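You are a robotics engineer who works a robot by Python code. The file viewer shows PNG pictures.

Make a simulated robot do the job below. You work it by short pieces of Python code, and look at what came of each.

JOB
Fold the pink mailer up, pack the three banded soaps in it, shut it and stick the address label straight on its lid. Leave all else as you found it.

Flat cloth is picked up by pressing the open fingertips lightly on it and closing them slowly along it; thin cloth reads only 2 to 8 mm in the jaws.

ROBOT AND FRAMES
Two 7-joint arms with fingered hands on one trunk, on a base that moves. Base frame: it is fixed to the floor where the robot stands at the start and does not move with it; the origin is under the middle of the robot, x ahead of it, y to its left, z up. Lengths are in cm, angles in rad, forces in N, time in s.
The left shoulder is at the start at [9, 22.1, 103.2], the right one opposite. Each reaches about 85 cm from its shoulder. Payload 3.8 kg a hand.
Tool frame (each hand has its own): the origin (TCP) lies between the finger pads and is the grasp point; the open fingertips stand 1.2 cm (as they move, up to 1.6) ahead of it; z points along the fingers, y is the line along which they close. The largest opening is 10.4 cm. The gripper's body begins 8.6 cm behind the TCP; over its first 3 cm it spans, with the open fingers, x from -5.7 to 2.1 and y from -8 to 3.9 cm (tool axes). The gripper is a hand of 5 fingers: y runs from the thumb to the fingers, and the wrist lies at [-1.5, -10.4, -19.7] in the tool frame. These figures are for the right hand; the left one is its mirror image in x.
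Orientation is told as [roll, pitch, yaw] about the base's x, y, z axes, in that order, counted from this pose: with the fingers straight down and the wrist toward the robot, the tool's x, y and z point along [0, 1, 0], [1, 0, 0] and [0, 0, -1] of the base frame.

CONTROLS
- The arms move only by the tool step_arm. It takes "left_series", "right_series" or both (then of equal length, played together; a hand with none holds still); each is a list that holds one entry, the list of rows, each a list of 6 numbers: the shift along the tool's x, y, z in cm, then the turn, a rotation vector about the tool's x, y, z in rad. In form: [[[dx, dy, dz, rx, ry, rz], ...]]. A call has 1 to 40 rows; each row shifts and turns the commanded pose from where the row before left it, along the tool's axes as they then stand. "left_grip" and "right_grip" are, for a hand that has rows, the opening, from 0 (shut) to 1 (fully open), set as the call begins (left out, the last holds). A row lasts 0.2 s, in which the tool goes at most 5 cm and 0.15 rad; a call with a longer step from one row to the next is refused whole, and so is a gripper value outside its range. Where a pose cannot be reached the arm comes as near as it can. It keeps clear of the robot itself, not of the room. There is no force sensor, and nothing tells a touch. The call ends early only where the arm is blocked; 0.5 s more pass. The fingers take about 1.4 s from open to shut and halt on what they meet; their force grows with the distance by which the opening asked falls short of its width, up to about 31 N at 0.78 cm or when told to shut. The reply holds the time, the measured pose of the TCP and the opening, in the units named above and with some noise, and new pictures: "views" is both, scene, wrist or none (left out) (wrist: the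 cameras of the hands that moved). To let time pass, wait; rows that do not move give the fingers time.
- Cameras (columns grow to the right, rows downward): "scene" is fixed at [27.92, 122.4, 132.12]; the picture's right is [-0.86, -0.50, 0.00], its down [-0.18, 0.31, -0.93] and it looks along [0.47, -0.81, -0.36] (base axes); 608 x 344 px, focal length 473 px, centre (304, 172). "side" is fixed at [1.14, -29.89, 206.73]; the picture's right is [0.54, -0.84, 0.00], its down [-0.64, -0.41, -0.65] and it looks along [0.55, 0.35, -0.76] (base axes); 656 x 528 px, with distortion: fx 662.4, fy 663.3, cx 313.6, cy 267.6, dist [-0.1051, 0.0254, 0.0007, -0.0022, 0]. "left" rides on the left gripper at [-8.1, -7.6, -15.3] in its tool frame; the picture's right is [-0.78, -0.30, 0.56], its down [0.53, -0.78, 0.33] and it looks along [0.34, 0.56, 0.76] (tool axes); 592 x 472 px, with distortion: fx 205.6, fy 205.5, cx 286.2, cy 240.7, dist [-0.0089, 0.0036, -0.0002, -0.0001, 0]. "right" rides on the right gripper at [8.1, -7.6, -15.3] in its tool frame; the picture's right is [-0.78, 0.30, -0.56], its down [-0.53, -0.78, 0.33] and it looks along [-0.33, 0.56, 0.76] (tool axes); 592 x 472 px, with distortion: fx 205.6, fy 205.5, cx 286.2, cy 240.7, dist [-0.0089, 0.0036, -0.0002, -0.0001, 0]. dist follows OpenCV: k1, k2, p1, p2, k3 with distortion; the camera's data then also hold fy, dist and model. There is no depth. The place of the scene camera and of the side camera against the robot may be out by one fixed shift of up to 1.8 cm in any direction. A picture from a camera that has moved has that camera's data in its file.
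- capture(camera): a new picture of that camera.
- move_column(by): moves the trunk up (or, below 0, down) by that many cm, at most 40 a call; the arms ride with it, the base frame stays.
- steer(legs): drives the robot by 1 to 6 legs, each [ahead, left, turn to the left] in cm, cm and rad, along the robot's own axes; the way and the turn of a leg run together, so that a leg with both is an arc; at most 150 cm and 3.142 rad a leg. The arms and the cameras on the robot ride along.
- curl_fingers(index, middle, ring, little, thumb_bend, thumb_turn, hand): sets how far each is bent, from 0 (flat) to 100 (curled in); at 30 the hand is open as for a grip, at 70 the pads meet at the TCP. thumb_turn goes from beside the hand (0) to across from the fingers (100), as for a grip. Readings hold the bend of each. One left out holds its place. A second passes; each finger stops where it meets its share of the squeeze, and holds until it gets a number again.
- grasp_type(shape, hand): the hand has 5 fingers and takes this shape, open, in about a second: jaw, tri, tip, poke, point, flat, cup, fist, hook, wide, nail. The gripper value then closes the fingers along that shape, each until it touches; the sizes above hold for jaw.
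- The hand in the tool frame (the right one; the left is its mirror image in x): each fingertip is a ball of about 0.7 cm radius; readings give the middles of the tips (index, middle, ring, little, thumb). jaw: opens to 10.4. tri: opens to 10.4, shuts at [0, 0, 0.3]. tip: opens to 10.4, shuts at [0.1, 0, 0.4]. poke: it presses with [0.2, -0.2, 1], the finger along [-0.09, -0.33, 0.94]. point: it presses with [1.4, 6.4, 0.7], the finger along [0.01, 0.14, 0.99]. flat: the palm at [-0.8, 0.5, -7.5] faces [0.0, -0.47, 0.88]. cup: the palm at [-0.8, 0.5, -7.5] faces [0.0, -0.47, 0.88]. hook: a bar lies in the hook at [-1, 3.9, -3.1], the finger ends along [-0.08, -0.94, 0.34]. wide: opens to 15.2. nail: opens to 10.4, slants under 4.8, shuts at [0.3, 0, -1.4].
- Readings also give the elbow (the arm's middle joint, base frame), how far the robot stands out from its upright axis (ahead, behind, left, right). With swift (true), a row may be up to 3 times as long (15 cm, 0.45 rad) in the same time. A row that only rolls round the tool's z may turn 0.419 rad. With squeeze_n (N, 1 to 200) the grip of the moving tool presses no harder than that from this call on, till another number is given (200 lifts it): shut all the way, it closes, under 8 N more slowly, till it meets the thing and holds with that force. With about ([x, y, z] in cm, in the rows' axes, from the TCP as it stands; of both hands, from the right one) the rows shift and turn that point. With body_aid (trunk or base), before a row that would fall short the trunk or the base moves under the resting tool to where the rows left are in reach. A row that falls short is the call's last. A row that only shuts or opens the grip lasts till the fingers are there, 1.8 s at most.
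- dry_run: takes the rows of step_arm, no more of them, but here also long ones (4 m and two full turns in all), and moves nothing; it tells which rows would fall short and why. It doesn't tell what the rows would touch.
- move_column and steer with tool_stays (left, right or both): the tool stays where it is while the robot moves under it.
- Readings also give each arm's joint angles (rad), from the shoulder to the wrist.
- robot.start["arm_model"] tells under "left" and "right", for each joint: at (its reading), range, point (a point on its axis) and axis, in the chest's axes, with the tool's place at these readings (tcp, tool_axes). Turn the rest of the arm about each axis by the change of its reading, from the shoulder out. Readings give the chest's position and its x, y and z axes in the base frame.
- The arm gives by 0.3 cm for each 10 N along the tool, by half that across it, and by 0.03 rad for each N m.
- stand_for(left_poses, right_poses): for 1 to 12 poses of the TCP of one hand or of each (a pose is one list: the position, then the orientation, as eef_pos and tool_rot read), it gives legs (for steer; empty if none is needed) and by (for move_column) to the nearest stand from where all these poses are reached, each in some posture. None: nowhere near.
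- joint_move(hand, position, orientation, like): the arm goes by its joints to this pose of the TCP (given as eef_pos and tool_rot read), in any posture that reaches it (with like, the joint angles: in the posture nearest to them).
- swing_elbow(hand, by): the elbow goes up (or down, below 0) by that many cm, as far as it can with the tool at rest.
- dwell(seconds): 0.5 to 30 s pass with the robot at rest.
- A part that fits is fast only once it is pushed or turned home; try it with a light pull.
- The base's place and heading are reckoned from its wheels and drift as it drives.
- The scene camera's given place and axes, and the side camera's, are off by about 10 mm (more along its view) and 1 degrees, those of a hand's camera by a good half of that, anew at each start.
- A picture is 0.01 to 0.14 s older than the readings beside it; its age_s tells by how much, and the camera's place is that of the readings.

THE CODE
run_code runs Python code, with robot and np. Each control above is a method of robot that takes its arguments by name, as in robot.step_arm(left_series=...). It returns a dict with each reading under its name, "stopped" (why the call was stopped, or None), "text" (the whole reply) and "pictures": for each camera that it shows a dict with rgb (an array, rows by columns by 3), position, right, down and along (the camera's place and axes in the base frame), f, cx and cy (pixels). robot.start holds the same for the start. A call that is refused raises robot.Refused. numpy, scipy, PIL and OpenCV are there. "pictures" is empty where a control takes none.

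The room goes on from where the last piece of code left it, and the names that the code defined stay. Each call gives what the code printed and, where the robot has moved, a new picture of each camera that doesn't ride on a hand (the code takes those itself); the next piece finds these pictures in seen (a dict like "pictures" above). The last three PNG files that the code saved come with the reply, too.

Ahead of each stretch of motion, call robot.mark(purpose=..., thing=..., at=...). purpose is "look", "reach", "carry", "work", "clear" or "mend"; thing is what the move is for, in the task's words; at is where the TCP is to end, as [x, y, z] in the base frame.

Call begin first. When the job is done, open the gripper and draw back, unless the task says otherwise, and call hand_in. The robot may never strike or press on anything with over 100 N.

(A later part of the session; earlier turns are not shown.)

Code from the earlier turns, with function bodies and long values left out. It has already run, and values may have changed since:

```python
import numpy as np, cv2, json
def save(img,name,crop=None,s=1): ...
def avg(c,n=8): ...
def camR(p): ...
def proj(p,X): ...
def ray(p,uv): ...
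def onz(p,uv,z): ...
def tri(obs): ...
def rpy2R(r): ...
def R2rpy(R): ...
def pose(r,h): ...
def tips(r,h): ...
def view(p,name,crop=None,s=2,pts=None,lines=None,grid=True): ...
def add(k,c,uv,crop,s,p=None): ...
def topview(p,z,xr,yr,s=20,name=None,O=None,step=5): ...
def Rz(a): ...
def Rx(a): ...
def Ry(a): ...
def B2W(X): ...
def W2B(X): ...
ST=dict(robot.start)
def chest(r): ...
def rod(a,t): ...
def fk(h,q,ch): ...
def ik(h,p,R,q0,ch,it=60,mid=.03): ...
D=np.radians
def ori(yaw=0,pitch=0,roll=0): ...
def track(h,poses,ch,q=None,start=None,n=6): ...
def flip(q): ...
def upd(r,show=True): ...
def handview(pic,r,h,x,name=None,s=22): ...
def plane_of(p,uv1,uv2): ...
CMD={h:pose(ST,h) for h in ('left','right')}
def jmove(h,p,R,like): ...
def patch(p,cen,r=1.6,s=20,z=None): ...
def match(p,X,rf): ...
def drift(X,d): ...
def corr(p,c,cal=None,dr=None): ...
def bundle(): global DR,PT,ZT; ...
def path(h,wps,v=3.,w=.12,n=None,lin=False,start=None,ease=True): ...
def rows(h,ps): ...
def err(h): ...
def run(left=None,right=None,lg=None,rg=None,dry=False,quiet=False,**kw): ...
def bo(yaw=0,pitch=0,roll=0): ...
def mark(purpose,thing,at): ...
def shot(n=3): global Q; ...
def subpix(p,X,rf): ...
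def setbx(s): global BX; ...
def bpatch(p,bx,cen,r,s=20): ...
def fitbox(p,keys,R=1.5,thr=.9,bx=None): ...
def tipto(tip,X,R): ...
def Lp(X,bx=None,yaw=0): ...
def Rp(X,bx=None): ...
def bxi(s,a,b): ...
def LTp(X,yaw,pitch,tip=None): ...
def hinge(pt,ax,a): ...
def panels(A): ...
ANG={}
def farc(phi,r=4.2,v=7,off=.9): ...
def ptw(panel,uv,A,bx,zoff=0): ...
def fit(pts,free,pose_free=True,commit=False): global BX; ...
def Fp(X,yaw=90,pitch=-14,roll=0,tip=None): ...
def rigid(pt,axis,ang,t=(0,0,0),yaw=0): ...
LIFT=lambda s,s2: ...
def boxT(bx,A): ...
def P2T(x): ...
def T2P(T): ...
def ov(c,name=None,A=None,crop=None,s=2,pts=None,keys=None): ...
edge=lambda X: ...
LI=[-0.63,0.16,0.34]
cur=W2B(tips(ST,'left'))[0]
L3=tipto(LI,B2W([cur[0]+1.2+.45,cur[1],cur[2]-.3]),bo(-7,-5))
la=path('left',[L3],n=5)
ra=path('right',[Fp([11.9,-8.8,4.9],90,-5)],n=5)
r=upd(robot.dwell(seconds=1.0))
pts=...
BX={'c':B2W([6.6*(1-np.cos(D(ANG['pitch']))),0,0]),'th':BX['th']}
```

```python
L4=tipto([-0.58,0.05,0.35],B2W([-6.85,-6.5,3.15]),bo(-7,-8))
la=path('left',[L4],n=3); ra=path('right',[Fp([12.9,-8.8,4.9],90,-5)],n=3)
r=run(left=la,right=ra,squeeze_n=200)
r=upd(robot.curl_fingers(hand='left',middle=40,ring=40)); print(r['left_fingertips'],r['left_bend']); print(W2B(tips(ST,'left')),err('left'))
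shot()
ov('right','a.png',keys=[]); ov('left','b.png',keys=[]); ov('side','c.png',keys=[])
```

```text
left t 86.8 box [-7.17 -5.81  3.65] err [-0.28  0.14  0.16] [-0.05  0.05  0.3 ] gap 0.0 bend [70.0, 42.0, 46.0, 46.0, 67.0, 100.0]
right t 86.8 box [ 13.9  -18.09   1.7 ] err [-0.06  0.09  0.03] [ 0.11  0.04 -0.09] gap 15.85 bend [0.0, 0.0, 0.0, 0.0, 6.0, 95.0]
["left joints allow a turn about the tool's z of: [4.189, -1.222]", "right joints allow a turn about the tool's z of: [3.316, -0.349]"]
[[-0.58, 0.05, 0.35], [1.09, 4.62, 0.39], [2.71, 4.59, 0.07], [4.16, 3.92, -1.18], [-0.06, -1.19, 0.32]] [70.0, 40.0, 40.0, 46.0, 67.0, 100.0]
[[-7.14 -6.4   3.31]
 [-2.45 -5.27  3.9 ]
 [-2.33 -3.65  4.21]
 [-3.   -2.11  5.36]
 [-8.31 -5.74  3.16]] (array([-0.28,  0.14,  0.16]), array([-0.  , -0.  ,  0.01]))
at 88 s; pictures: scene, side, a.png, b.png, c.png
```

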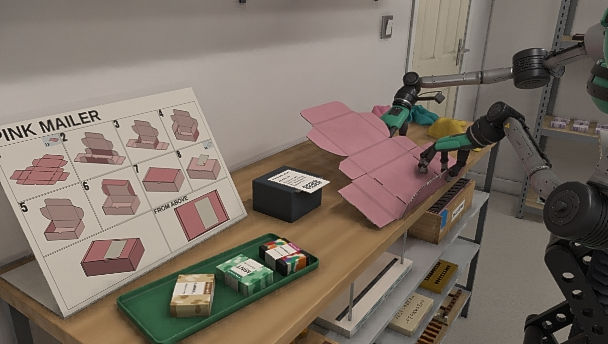

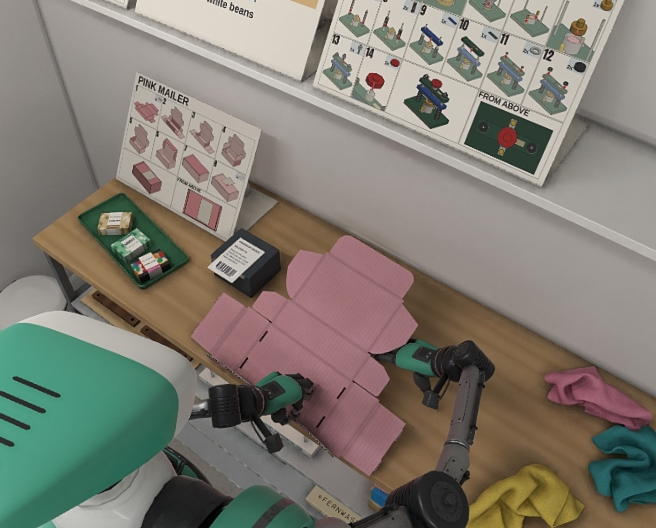

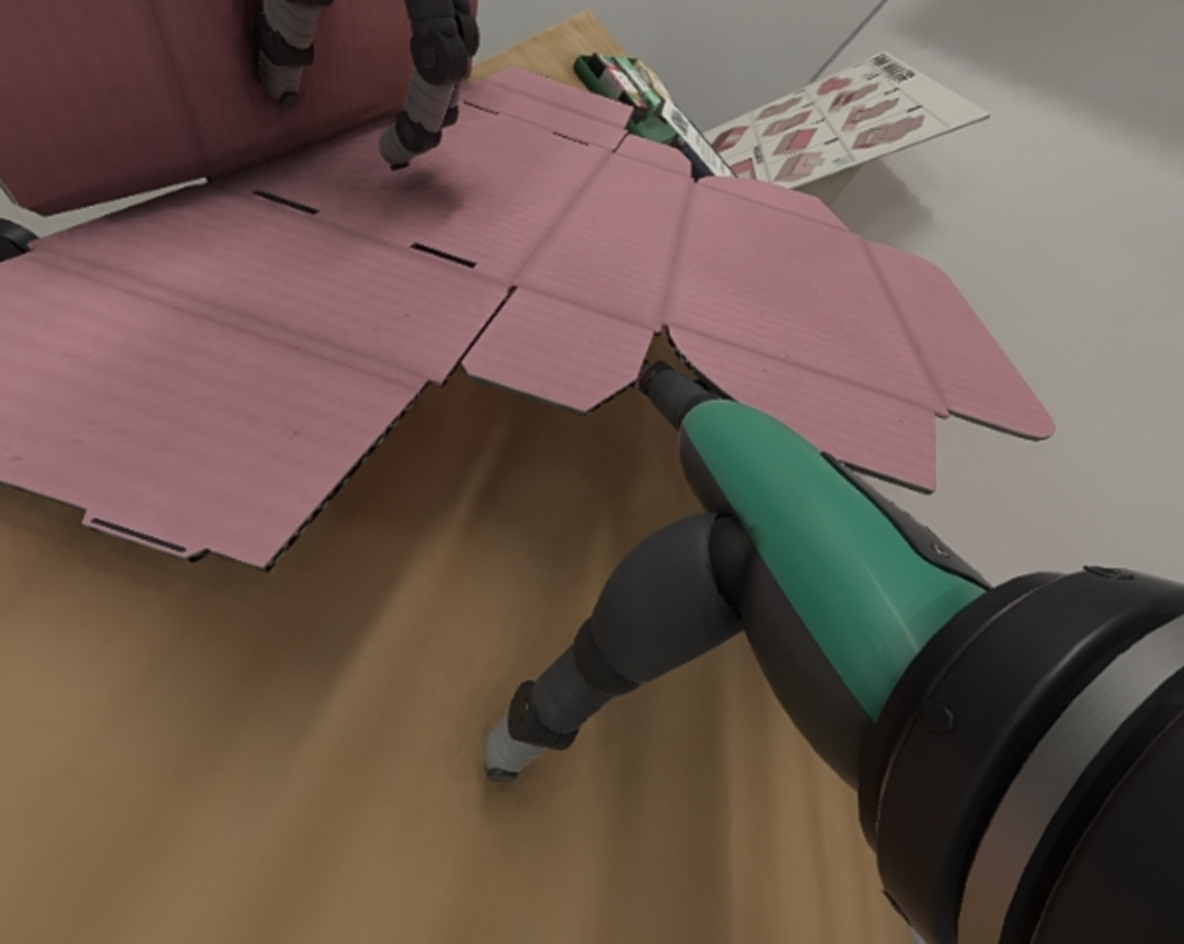

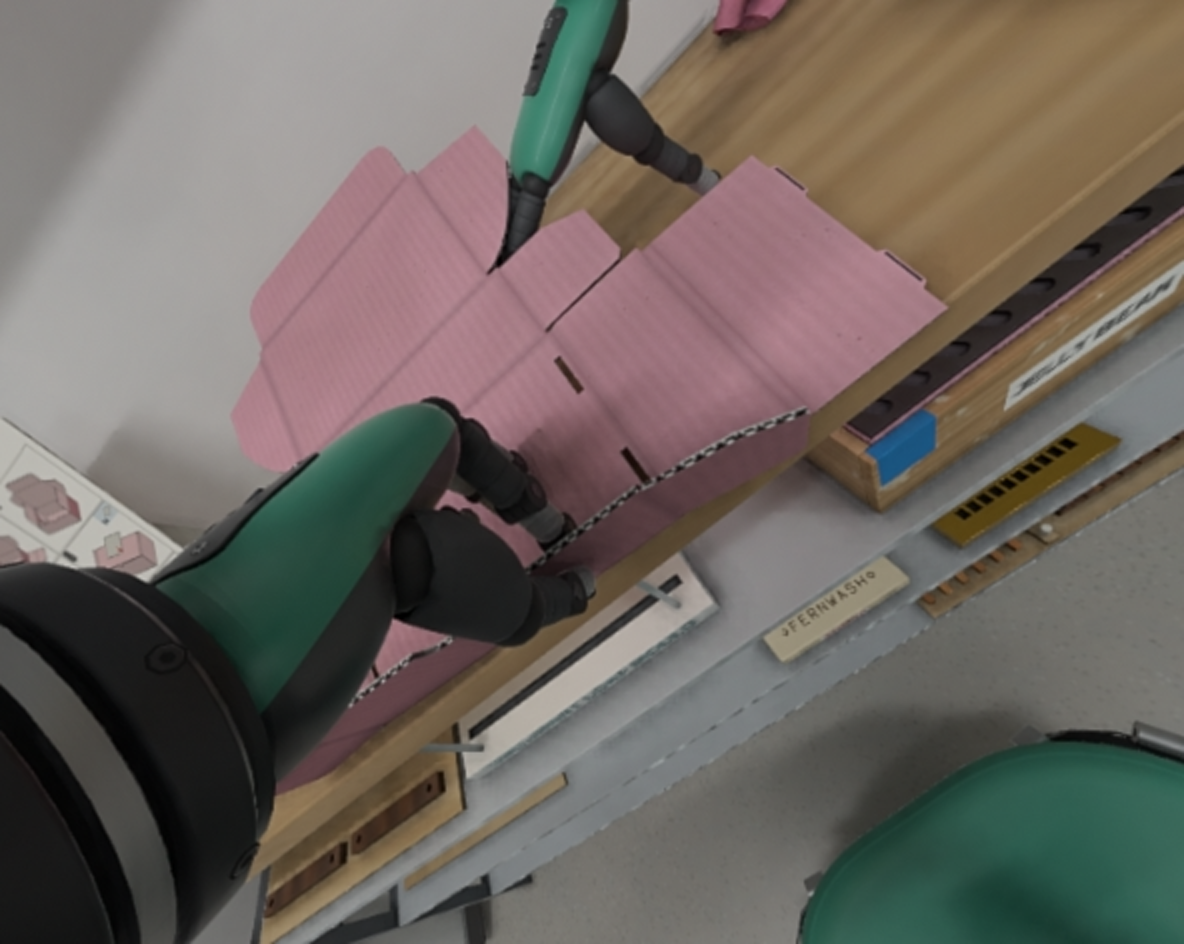

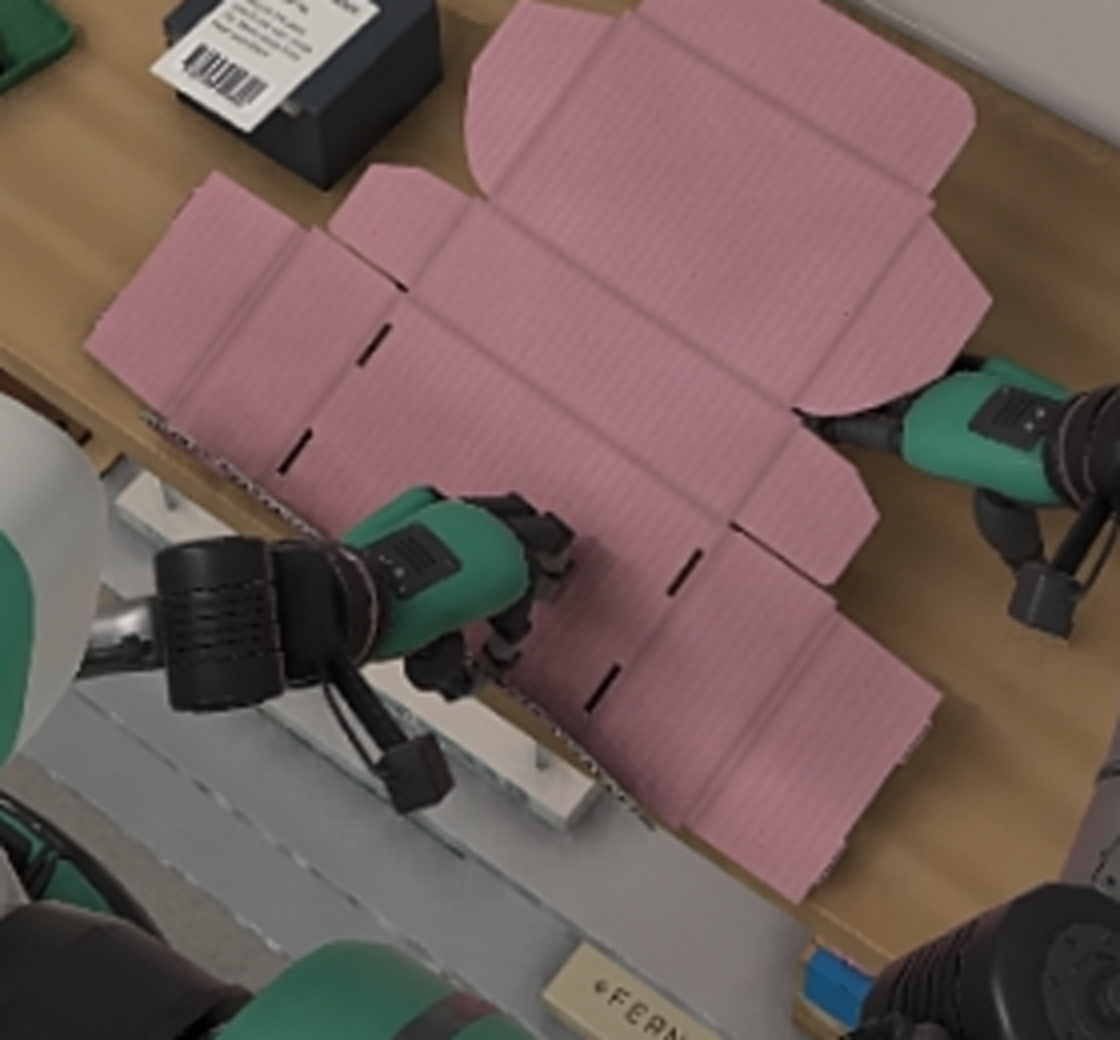

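```python
import inspect
shot(2)
for h in ('left','right'):
    print(h, np.round(CMD[h][0],2), err(h))
    print(np.round([W2B(t) for t in tips(ST,h)],2))
print(BX, ANG)
ov('side','a.png'); ov('scene','b.png'); ov('left','c.png')
```

```text
left [49.94  8.41 89.45] (array([-0.28,  0.14,  0.16]), array([-0.  , -0.  ,  0.01]))
[[-7.14 -6.4   3.31]
 [-2.45 -5.27  3.9 ]
 [-2.33 -3.65  4.21]
 [-3.   -2.11  5.36]
 [-8.31 -5.74  3.16]]
right [68.83 -6.7  87.63] (array([-0.07,  0.14,  0.02]), array([ 0.,  0., -0.]))
[[ 12.82  -8.67   4.94]
 [ 15.02  -7.67   4.64]
 [ 17.1   -8.52   4.92]
 [ 19.47 -10.86   5.81]
 [ 13.68 -25.74   1.64]]
{'c': array([57.59, 13.28, 85.96]), 'th': np.float64(-0.1432195952133009)} {'f': np.float64(97.9932732704066), 'efR': -7, 'efL': -7, 'roll': np.float64(1.0265856898270824), 'pitch': np.float64(-25.424171450801936), 'dz': np.float64(3.077091806960369), 'b': np.float64(1.8001180723421712), 'oL': np.float64(-0.2366579778653941), 'oR': np.float64(-0.4502755638397244), 'dR': np.float64(-1.1231326349350865)}
at 88 s; pictures: a.png, b.png, c.png
```

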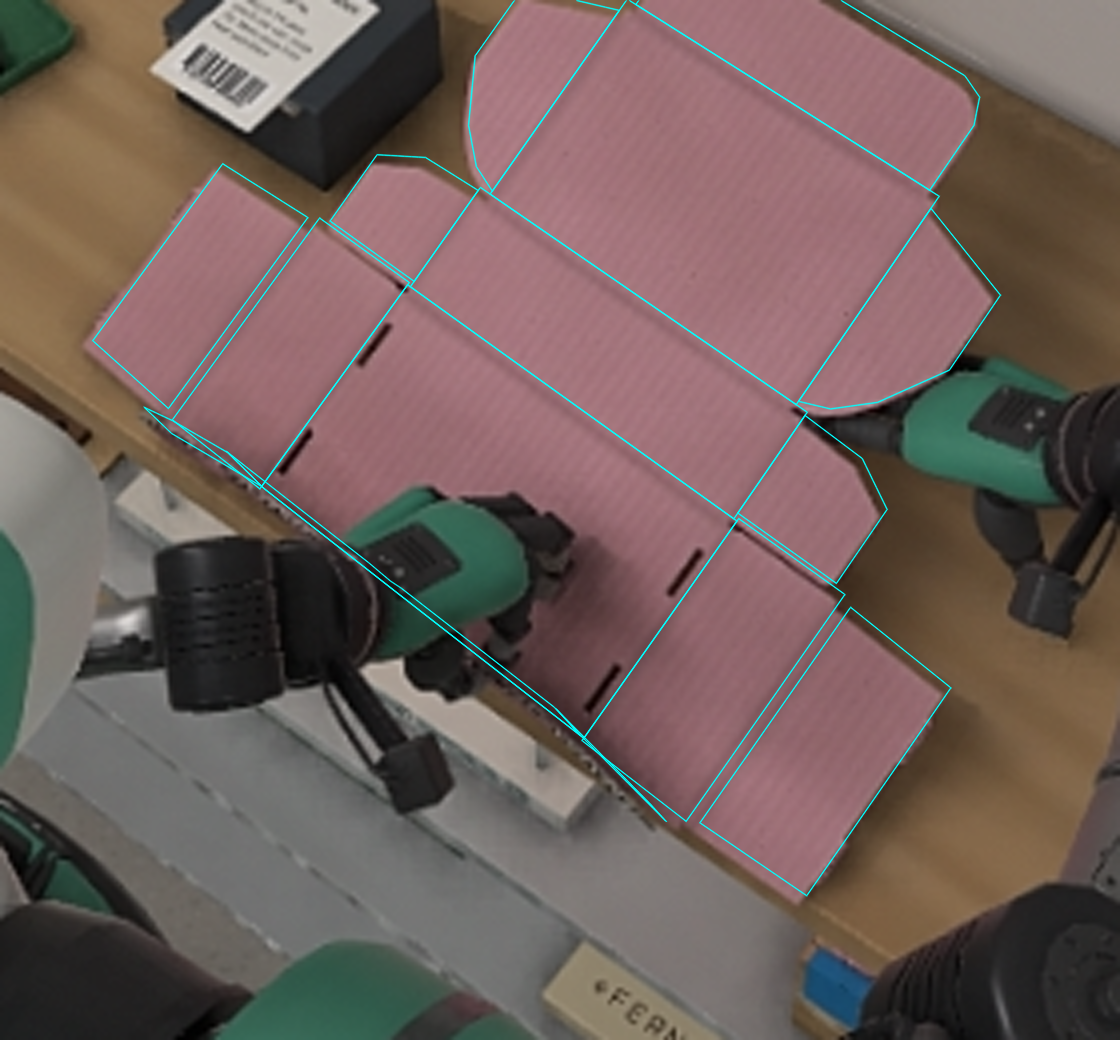

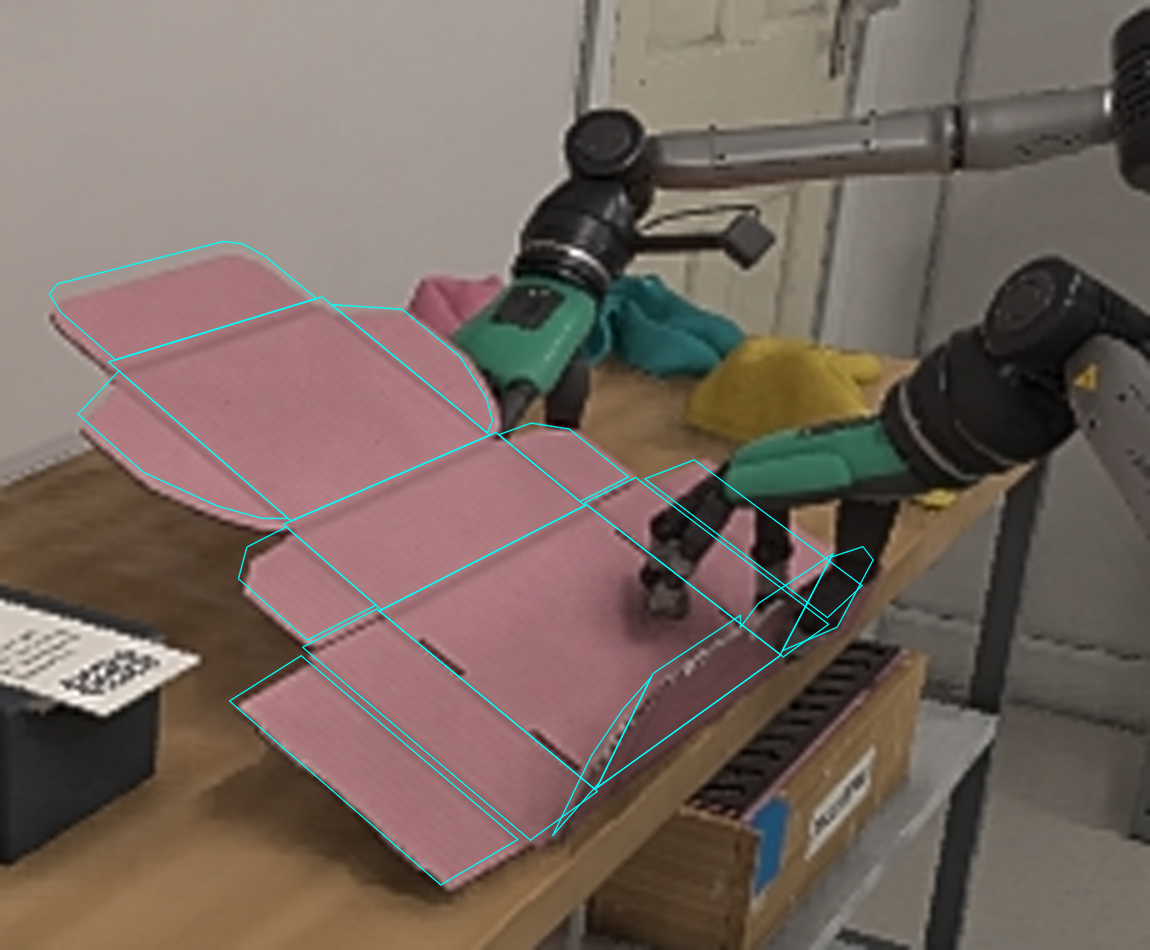

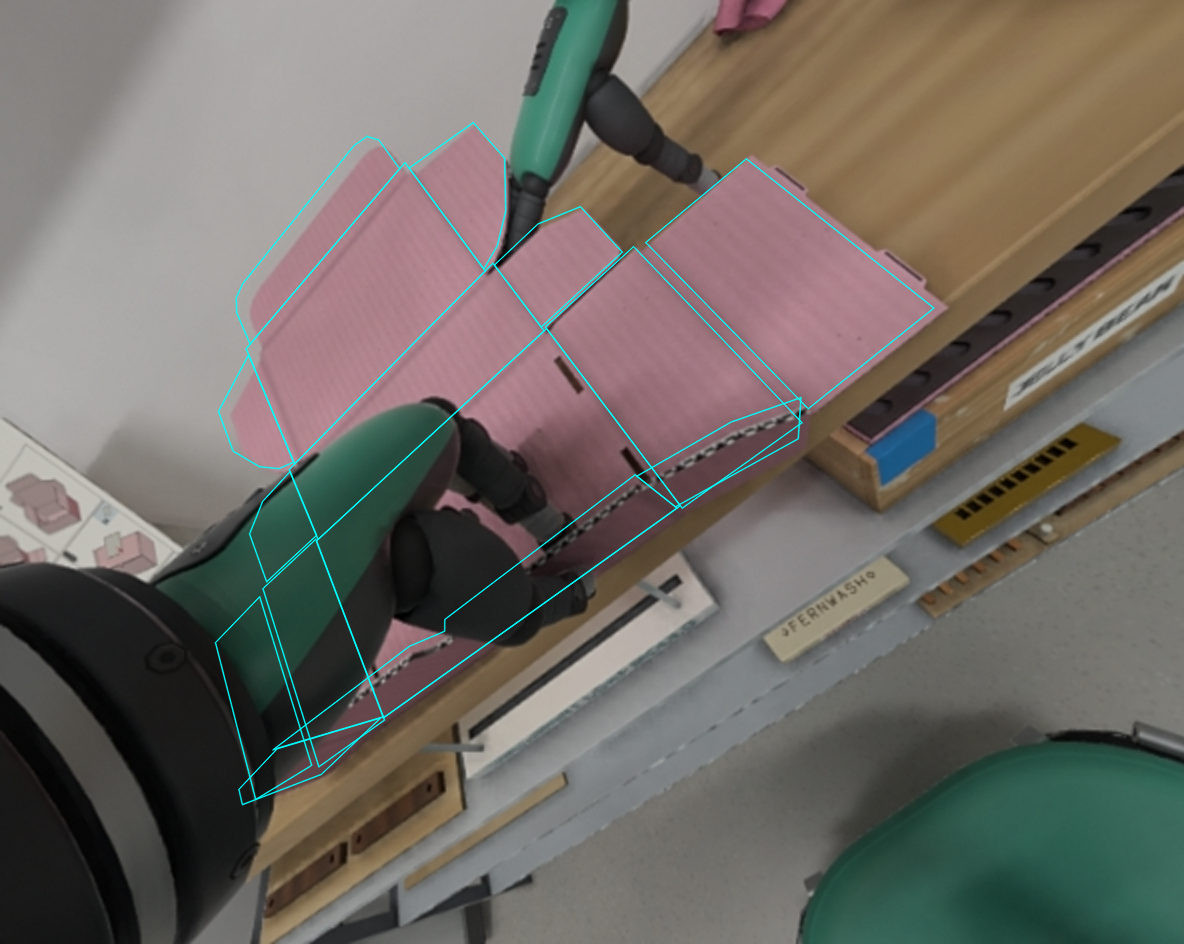

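```python
def btips(h): return np.array([W2B(t) for t in tips(ST,h)])
def ttips(h):
    p,R=pose(ST,h); return np.array([R.T@(t-p) for t in tips(ST,h)])
print([k for k in ST.keys()])
mark('work','pink mailer: press the floor down and raise the back wall',B2W([-7,-6,0.5]))
r=robot.curl_fingers(index=40,hand='left'); upd(r)
print(r['text'][:900])
print(np.round(btips('left'),2)); print(np.round(ttips('left'),2)); print(err('left'))
shot(1); ov('side','a.png'); ov('scene','b.png')
```

```text
['stopped', 'text', 'time', 'left_eef_pos', 'left_tool_rot', 'left_finger_gap', 'left_shape', 'left_bend', 'left_fingertips', 'left_joint angles', 'left_elbow', 'right_eef_pos', 'right_tool_rot', 'right_finger_gap', 'right_shape', 'right_bend', 'right_fingertips', 'right_joint angles', 'right_elbow', 'trunk travel left (down, up)', 'robot x, y, heading', 'stands out', 'chest position', 'chest axes', 'pictures', 'arm_model', "right joints allow a turn about the tool's z of", "left joints allow a turn about the tool's z of"]
time: 89.0
left_eef_pos: [49.9, 8.54, 89.35]
left_tool_rot: [0.001, -0.138, -0.263]
left_finger_gap: 2.31
left_shape: fingers
left_bend: [53.0, 40.0, 40.0, 46.0, 67.0, 100.0]
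left_fingertips: [[-0.5, 2.44, 0.83], [1.09, 4.62, 0.39], [2.71, 4.59, 0.07], [4.16, 3.92, -1.18], [-0.12, -1.4, 0.28]]
left_joint angles: [0.209, 0.37, -0.915, 2.098, -0.157, -1.309, 0.761]
left_elbow: [20.27, 40.3, 99.71]
right_eef_pos: [68.88, -6.79, 87.66]
right_tool_rot: [0.002, -0.086, 1.425]
right_finger_gap: 15.86
right_shape: fingers
right_bend: [0.0, 0.0, 0.0, 0.0, 5.0, 95.0]
right_fingertips: [[1.08, 9.62, -2.41], [-1.11, 10.6, -2.02], [-3.2, 9.78, -2.38], [-5.57, 7.53, -3.47], [0.2, -7.67, -0.64]]
right_joint angles: [1.014, 0.504, -1.019, 0.841, 1.772, -1.187, -1.396]
right_elbow: [36.88, -23.82, 113.59]
trunk travel left (down, up): [-34.4, 11.2]
robot x, y, heading: [12.16, 9.99, -0.001]
stands out: [
[[-4.48 -6.59  2.9 ]
 [-2.21 -5.26  3.64]
 [-2.09 -3.64  3.95]
 [-2.74 -2.11  5.1 ]
 [-8.29 -5.75  2.92]]
[[-0.5   2.44  0.83]
 [ 1.09  4.62  0.39]
 [ 2.71  4.59  0.07]
 [ 4.16  3.92 -1.18]
 [-0.12 -1.4   0.28]]
(array([-0.04,  0.13, -0.1 ]), array([0., 0., 0.]))
at 89 s; pictures: scene, side, a.png, b.png
```

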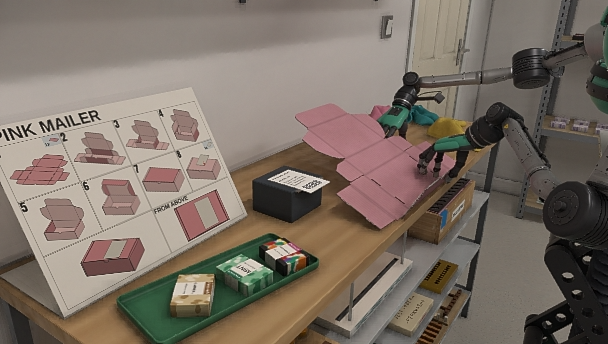

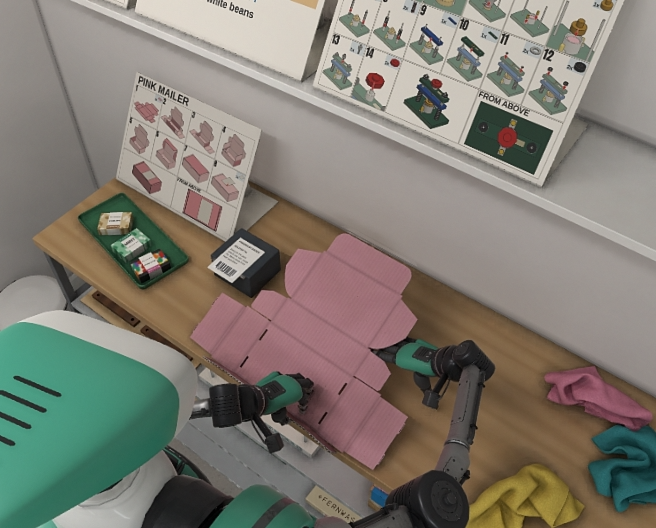

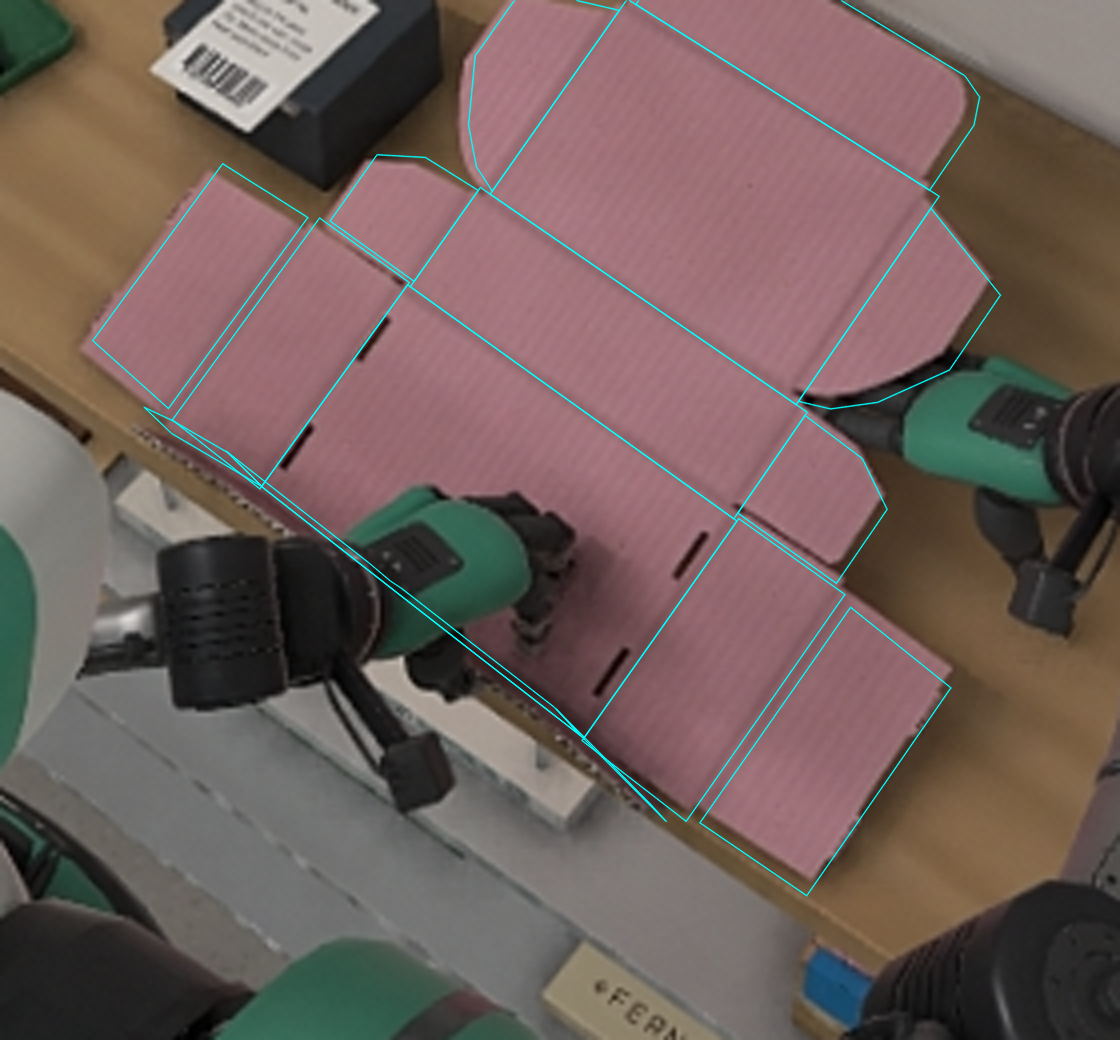

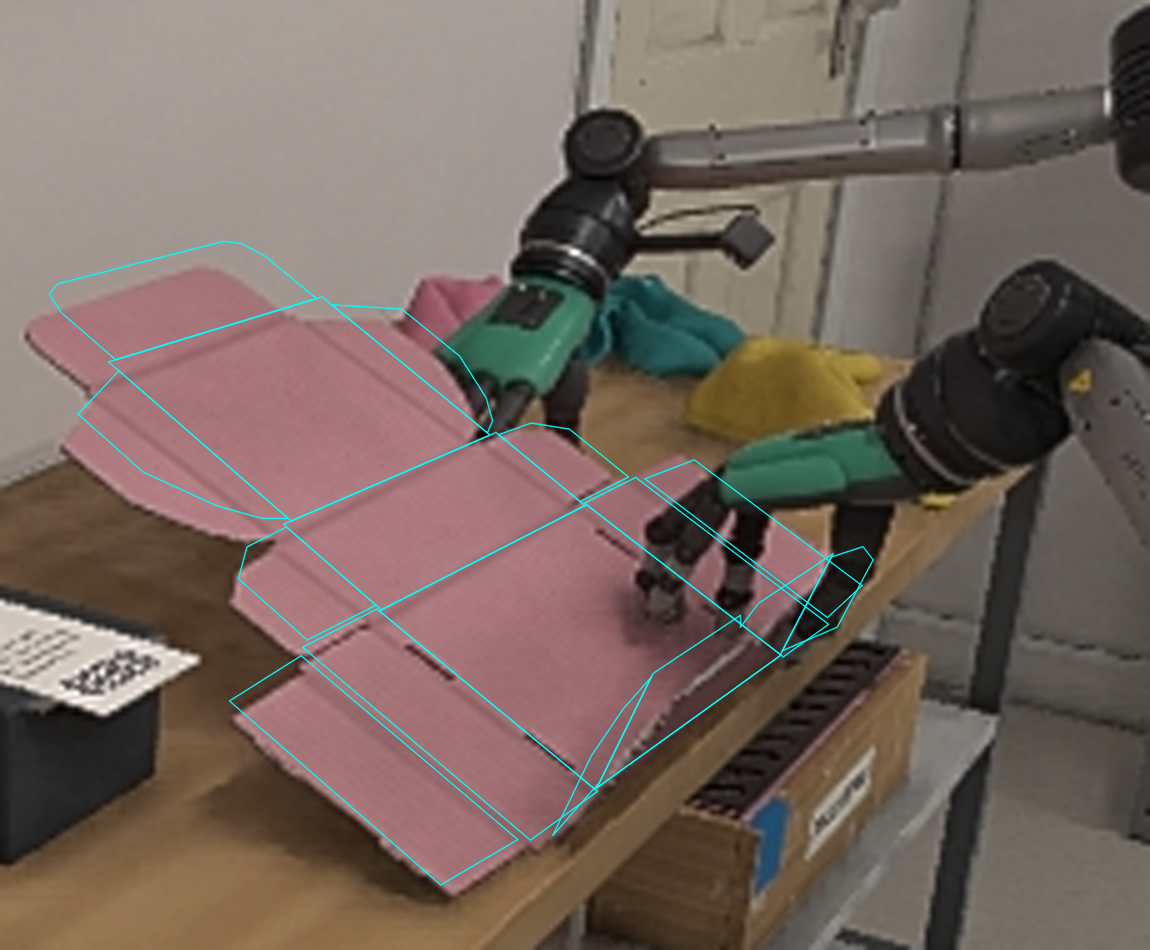

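```python
P=panels(ANG); print(type(P), list(P.keys()) if isinstance(P,dict) else len(P))
import dis
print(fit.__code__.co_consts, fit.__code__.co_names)
for k in P: print(k, [np.round(np.array(x),2).tolist() if not isinstance(x,str) else x for x in P[k]] )
```

```text
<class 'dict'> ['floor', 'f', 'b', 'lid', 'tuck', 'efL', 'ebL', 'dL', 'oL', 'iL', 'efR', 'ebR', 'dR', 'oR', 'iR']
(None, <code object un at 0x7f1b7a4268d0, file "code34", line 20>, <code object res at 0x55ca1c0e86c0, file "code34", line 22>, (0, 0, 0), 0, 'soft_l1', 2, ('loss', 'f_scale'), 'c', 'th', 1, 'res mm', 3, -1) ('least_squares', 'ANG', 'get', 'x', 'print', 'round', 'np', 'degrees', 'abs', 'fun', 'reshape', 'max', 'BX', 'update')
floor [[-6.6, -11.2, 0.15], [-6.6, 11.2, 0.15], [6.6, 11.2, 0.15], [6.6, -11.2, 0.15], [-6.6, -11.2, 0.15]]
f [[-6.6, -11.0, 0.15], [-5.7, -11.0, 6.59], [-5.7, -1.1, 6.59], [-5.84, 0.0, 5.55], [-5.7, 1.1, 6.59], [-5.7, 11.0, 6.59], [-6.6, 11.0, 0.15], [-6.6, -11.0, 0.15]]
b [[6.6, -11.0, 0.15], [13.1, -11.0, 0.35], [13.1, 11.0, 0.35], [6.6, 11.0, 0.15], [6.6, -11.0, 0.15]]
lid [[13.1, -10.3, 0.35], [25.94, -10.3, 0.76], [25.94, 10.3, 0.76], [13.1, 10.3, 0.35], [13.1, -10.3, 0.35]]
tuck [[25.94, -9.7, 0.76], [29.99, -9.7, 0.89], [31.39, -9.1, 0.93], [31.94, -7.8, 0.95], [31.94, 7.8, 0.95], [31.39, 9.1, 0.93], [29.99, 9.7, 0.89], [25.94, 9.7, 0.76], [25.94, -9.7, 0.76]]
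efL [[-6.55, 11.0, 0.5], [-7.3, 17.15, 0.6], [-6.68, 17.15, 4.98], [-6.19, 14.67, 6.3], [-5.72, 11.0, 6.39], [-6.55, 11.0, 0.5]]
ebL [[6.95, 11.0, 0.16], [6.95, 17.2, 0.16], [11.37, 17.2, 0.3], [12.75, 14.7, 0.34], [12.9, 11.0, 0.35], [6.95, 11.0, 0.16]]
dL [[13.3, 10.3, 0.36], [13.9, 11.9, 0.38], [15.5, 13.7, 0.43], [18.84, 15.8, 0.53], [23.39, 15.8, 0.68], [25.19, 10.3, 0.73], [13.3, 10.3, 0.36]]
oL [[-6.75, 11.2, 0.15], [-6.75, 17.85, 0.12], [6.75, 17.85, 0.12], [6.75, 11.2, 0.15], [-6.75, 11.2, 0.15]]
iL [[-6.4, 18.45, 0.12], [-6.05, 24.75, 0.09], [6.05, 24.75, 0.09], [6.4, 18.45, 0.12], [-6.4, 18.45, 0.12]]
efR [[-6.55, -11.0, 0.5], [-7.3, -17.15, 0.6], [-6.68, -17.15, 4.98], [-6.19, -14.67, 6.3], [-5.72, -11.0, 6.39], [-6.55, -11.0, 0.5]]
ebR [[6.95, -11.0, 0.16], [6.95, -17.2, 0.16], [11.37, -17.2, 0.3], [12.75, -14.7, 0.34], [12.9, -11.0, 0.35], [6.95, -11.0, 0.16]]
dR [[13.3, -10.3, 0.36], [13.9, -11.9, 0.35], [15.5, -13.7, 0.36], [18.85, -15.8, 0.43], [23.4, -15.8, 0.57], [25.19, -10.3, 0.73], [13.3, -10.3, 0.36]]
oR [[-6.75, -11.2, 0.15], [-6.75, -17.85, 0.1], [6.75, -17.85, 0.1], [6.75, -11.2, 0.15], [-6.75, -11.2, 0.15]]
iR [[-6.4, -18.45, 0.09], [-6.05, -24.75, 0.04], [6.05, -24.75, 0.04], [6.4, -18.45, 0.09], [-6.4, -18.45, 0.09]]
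at 89 s; pictures: none, as the robot has not moved
```

```python
pts=[('side','floor',(3.5,10.67),(373,338)),('side','floor',(-3.5,10.67),(296,447)),('side','floor',(3.5,-10.67),(691,555)),('side','floor',(-3.5,-10.67),(611,671)),
('scene','floor',(3.5,10.67),(430,661)),('scene','floor',(-3.5,10.67),(548,757)),('scene','floor',(3.5,-10.67),(617,542)),
('side','iL',(6.05,24.75),(214,170)),('side','iL',(-6.05,24.75),(82,348)),('side','iR',(6.05,-24.75),(951,668)),('side','iR',(-6.05,-24.75),(812,880)),
('scene','iL',(6.05,24.75),(234,718)),('scene','iL',(-6.05,24.75),(453,893))]
out=fit(pts,['pitch','roll','dz'],commit=False); print(out)
```

```text
[57.72 13.61 85.96] -6.36 {'pitch': np.float64(-23.6), 'roll': np.float64(0.3), 'dz': np.float64(3.0)} res mm [0.1 0.6 0.3 0.5 1.3 4.3 0.8 1.9 0.3 0.7 0.1 1.3 1.2]
None
at 89 s; pictures: none, as the robot has not moved
```

```python
BX.update(c=np.array([58.27,13.55,85.96]),th=np.radians(-6.36))
ANG.update(pitch=0,roll=0,dz=0,f=74,b=65,oL=0,oR=0,dR=0)
print(np.round(btips('left'),2),np.round(btips('right'),2))
def barc(phi,r=5.6,v=-9,off=0.9):
    a=np.radians(phi); return np.array([6.6+r*np.cos(a)+off*np.sin(a),v,0.15+r*np.sin(a)-off*np.cos(a)])
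mid=np.array([1.09,4.62,0.39])
RL=bo(-8,-10)
def LM(X,R=RL): return (B2W(X)-R@mid,R)
Lw=[LM([-2.8,-5.3,0.25])]
Rw=[Fp(barc(62),90,-3)]
n=12
L=path('left',Lw,n=n); R_=path('right',Rw,n=n)
print(np.round(W2B(L[-1][0]),2), np.round(W2B(R_[-1][0]),2))
r=run(left=L,right=R_)
print(ST['left_bend'],ST['right_bend'],err('left'),err('right'))
print(np.round(btips('left'),2)); print(np.round(btips('right'),2))
shot(1); ov('side','a.png'); ov('scene','b.png'); ov('left','c.png')
```

```text
[[-5.34 -6.78  2.9 ]
 [-3.02 -5.53  3.64]
 [-2.85 -3.92  3.95]
 [-3.46 -2.36  5.1 ]
 [-9.11 -5.82  2.92]] [[ 12.05  -9.63   4.93]
 [ 14.27  -8.7    4.62]
 [ 16.33  -9.62   4.9 ]
 [ 18.62 -12.03   5.79]
 [ 12.33 -26.72   1.68]]
[-7.52 -5.74 -0.17] [ 11.1  -18.48   1.76]
left t 91.9 box [-7.35 -5.89  1.18] err [ 0.15 -0.17  1.35] [-0.63 -2.65 -0.24] gap 4.02 bend [40.0, 39.0, 40.0, 46.0, 67.0, 100.0]
right t 91.9 box [ 11.07 -18.78   1.56] err [-0.07 -0.29 -0.2 ] [-0.24  0.14 -0.38] gap 15.58 bend [2.0, 1.0, 0.0, 0.0, 5.0, 94.0]
["left joints allow a turn about the tool's z of: [4.363, -1.047]", "right joints allow a turn about the tool's z of: [3.491, -0.524]"]
[40.0, 39.0, 40.0, 46.0, 67.0, 100.0] [2.0, 1.0, 0.0, 0.0, 5.0, 94.0] (array([ 0.15, -0.17,  1.35]), array([-0.01, -0.05, -0.  ])) (array([-0.07, -0.29, -0.2 ]), array([-0.  ,  0.  , -0.01]))
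[[-3.19 -6.95  1.47]
 [-2.5  -5.51  1.8 ]
 [-2.52 -3.85  2.12]
 [-3.23 -2.29  3.2 ]
 [-8.54 -5.8   0.66]]
[[ 10.13  -9.51   3.97]
 [ 12.22  -8.4    3.82]
 [ 14.34  -9.15   4.4 ]
 [ 16.7  -11.46   5.38]
 [ 10.82 -26.47   1.83]]
at 92 s; pictures: scene, side, a.png, b.png, c.png
```

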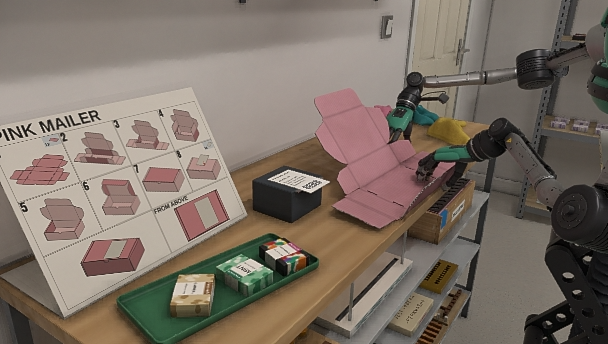

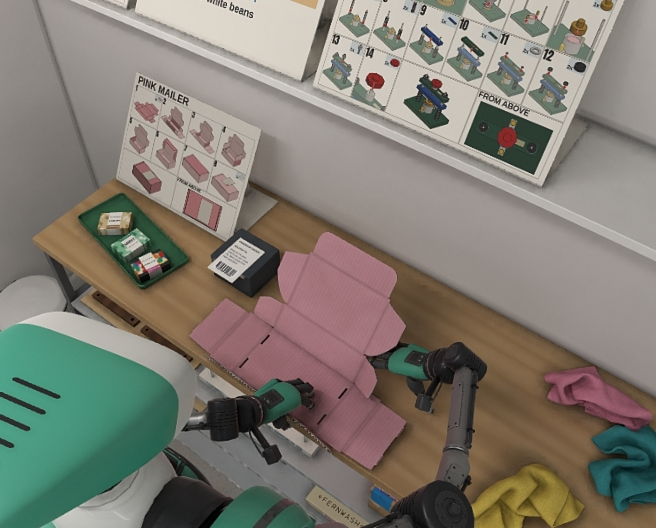

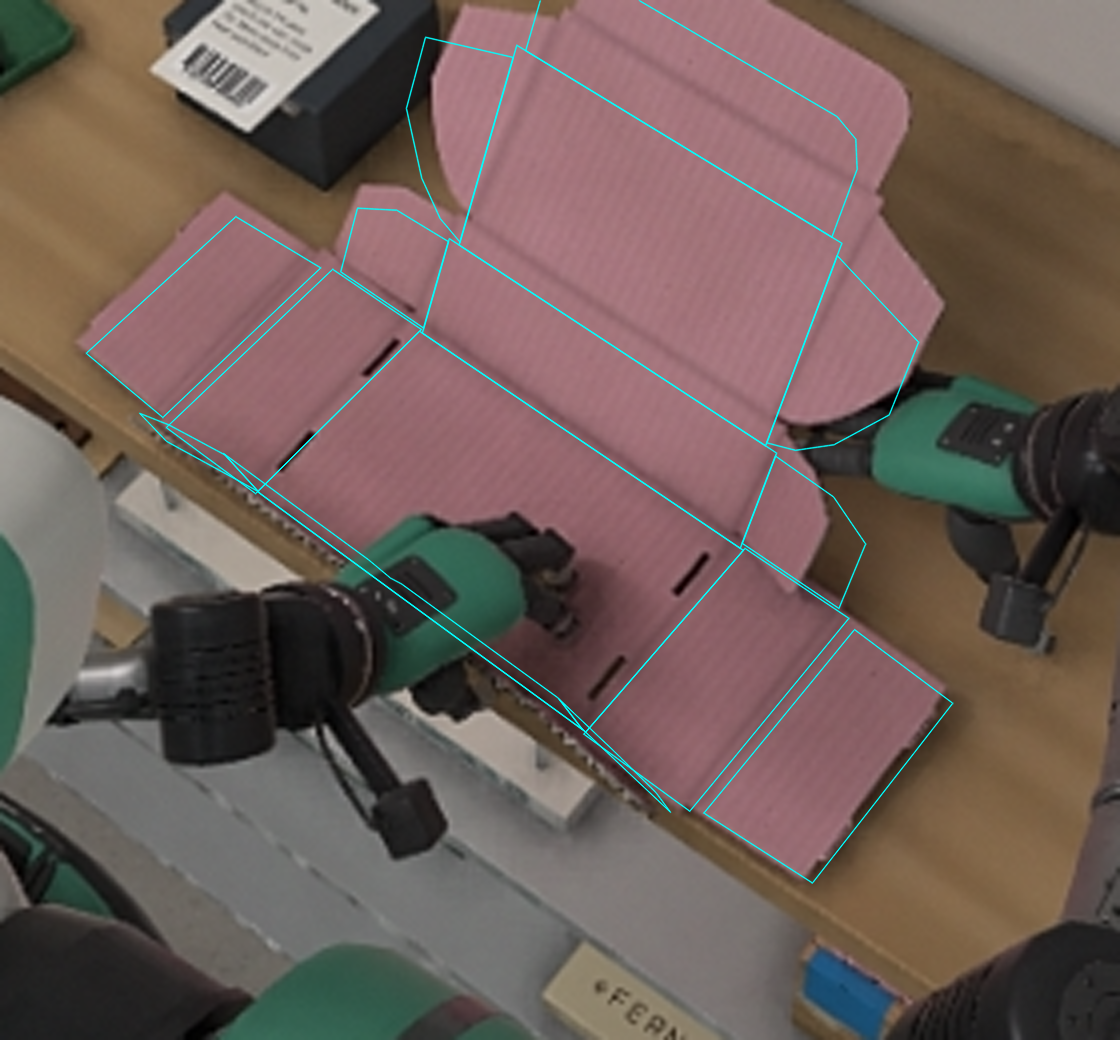

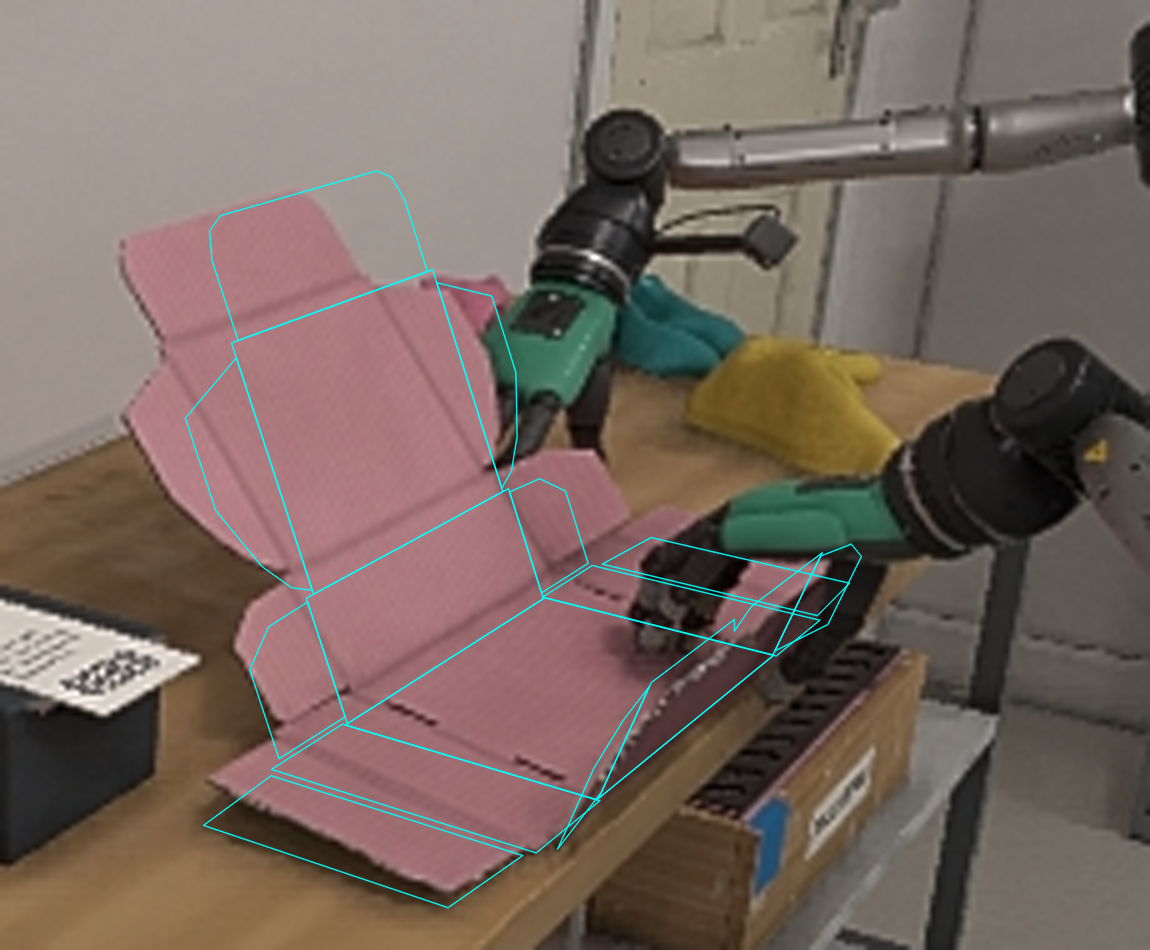

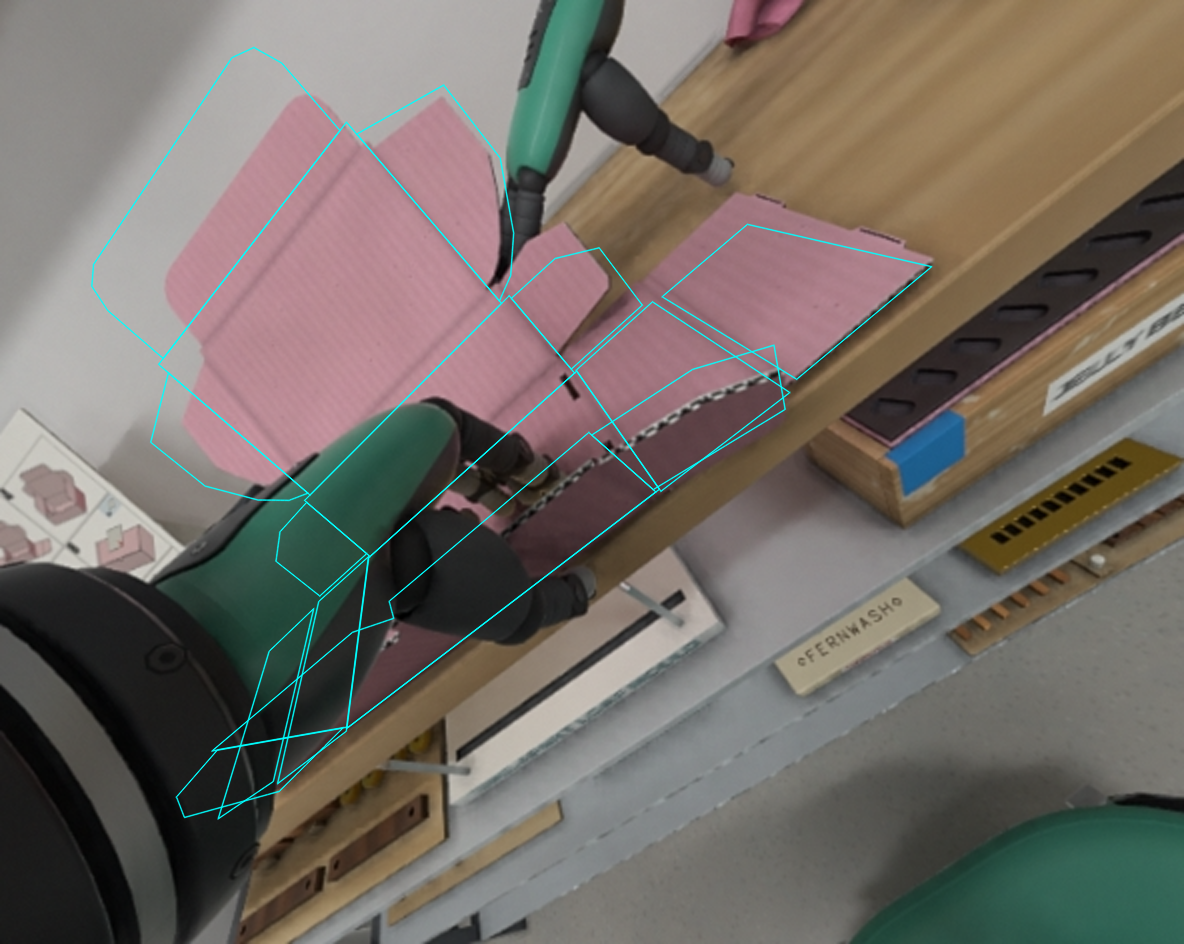

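```python
Rw=[Fp(barc(a,r),90,p) for a,r,p in [(75,5.1,-2),(90,5.3,0),(105,5.5,2)]]
R_=path('right',Rw,n=9)
r=run(right=R_)
print(ST['left_bend'],ST['right_bend'],err('left'),err('right'))
print(np.round(btips('left'),2)); print(np.round(btips('right'),2))
ANG.update(b=105)
shot(1); ov('side','a.png'); ov('scene','b.png'); ov('left','c.png')
```

```text
right t 94.3 box [  7.28 -18.83   3.62] err [ 0.14 -0.15 -0.  ] [-0.18  0.02 -0.16] gap 15.49 bend [2.0, 0.0, 0.0, 0.0, 4.0, 94.0]
["right joints allow a turn about the tool's z of: [2.793, -1.222]"]
[40.0, 43.0, 40.0, 46.0, 67.0, 100.0] [2.0, 0.0, 0.0, 0.0, 4.0, 94.0] (array([ 0.21, -0.23,  0.72]), array([-0.01, -0.03, -0.  ])) (array([ 0.14, -0.15, -0.  ]), array([-0.,  0., -0.]))
[[-3.15 -6.94  0.71]
 [-2.98 -5.17  1.05]
 [-2.44 -3.9   1.4 ]
 [-3.13 -2.33  2.49]
 [-8.48 -5.85  0.05]]
[[  6.37  -9.48   5.27]
 [  8.49  -8.15   5.18]
 [ 10.51  -8.97   5.63]
 [ 12.87 -11.19   6.8 ]
 [  7.1  -26.51   4.5 ]]
at 94 s; pictures: scene, side, a.png, b.png, c.png
```

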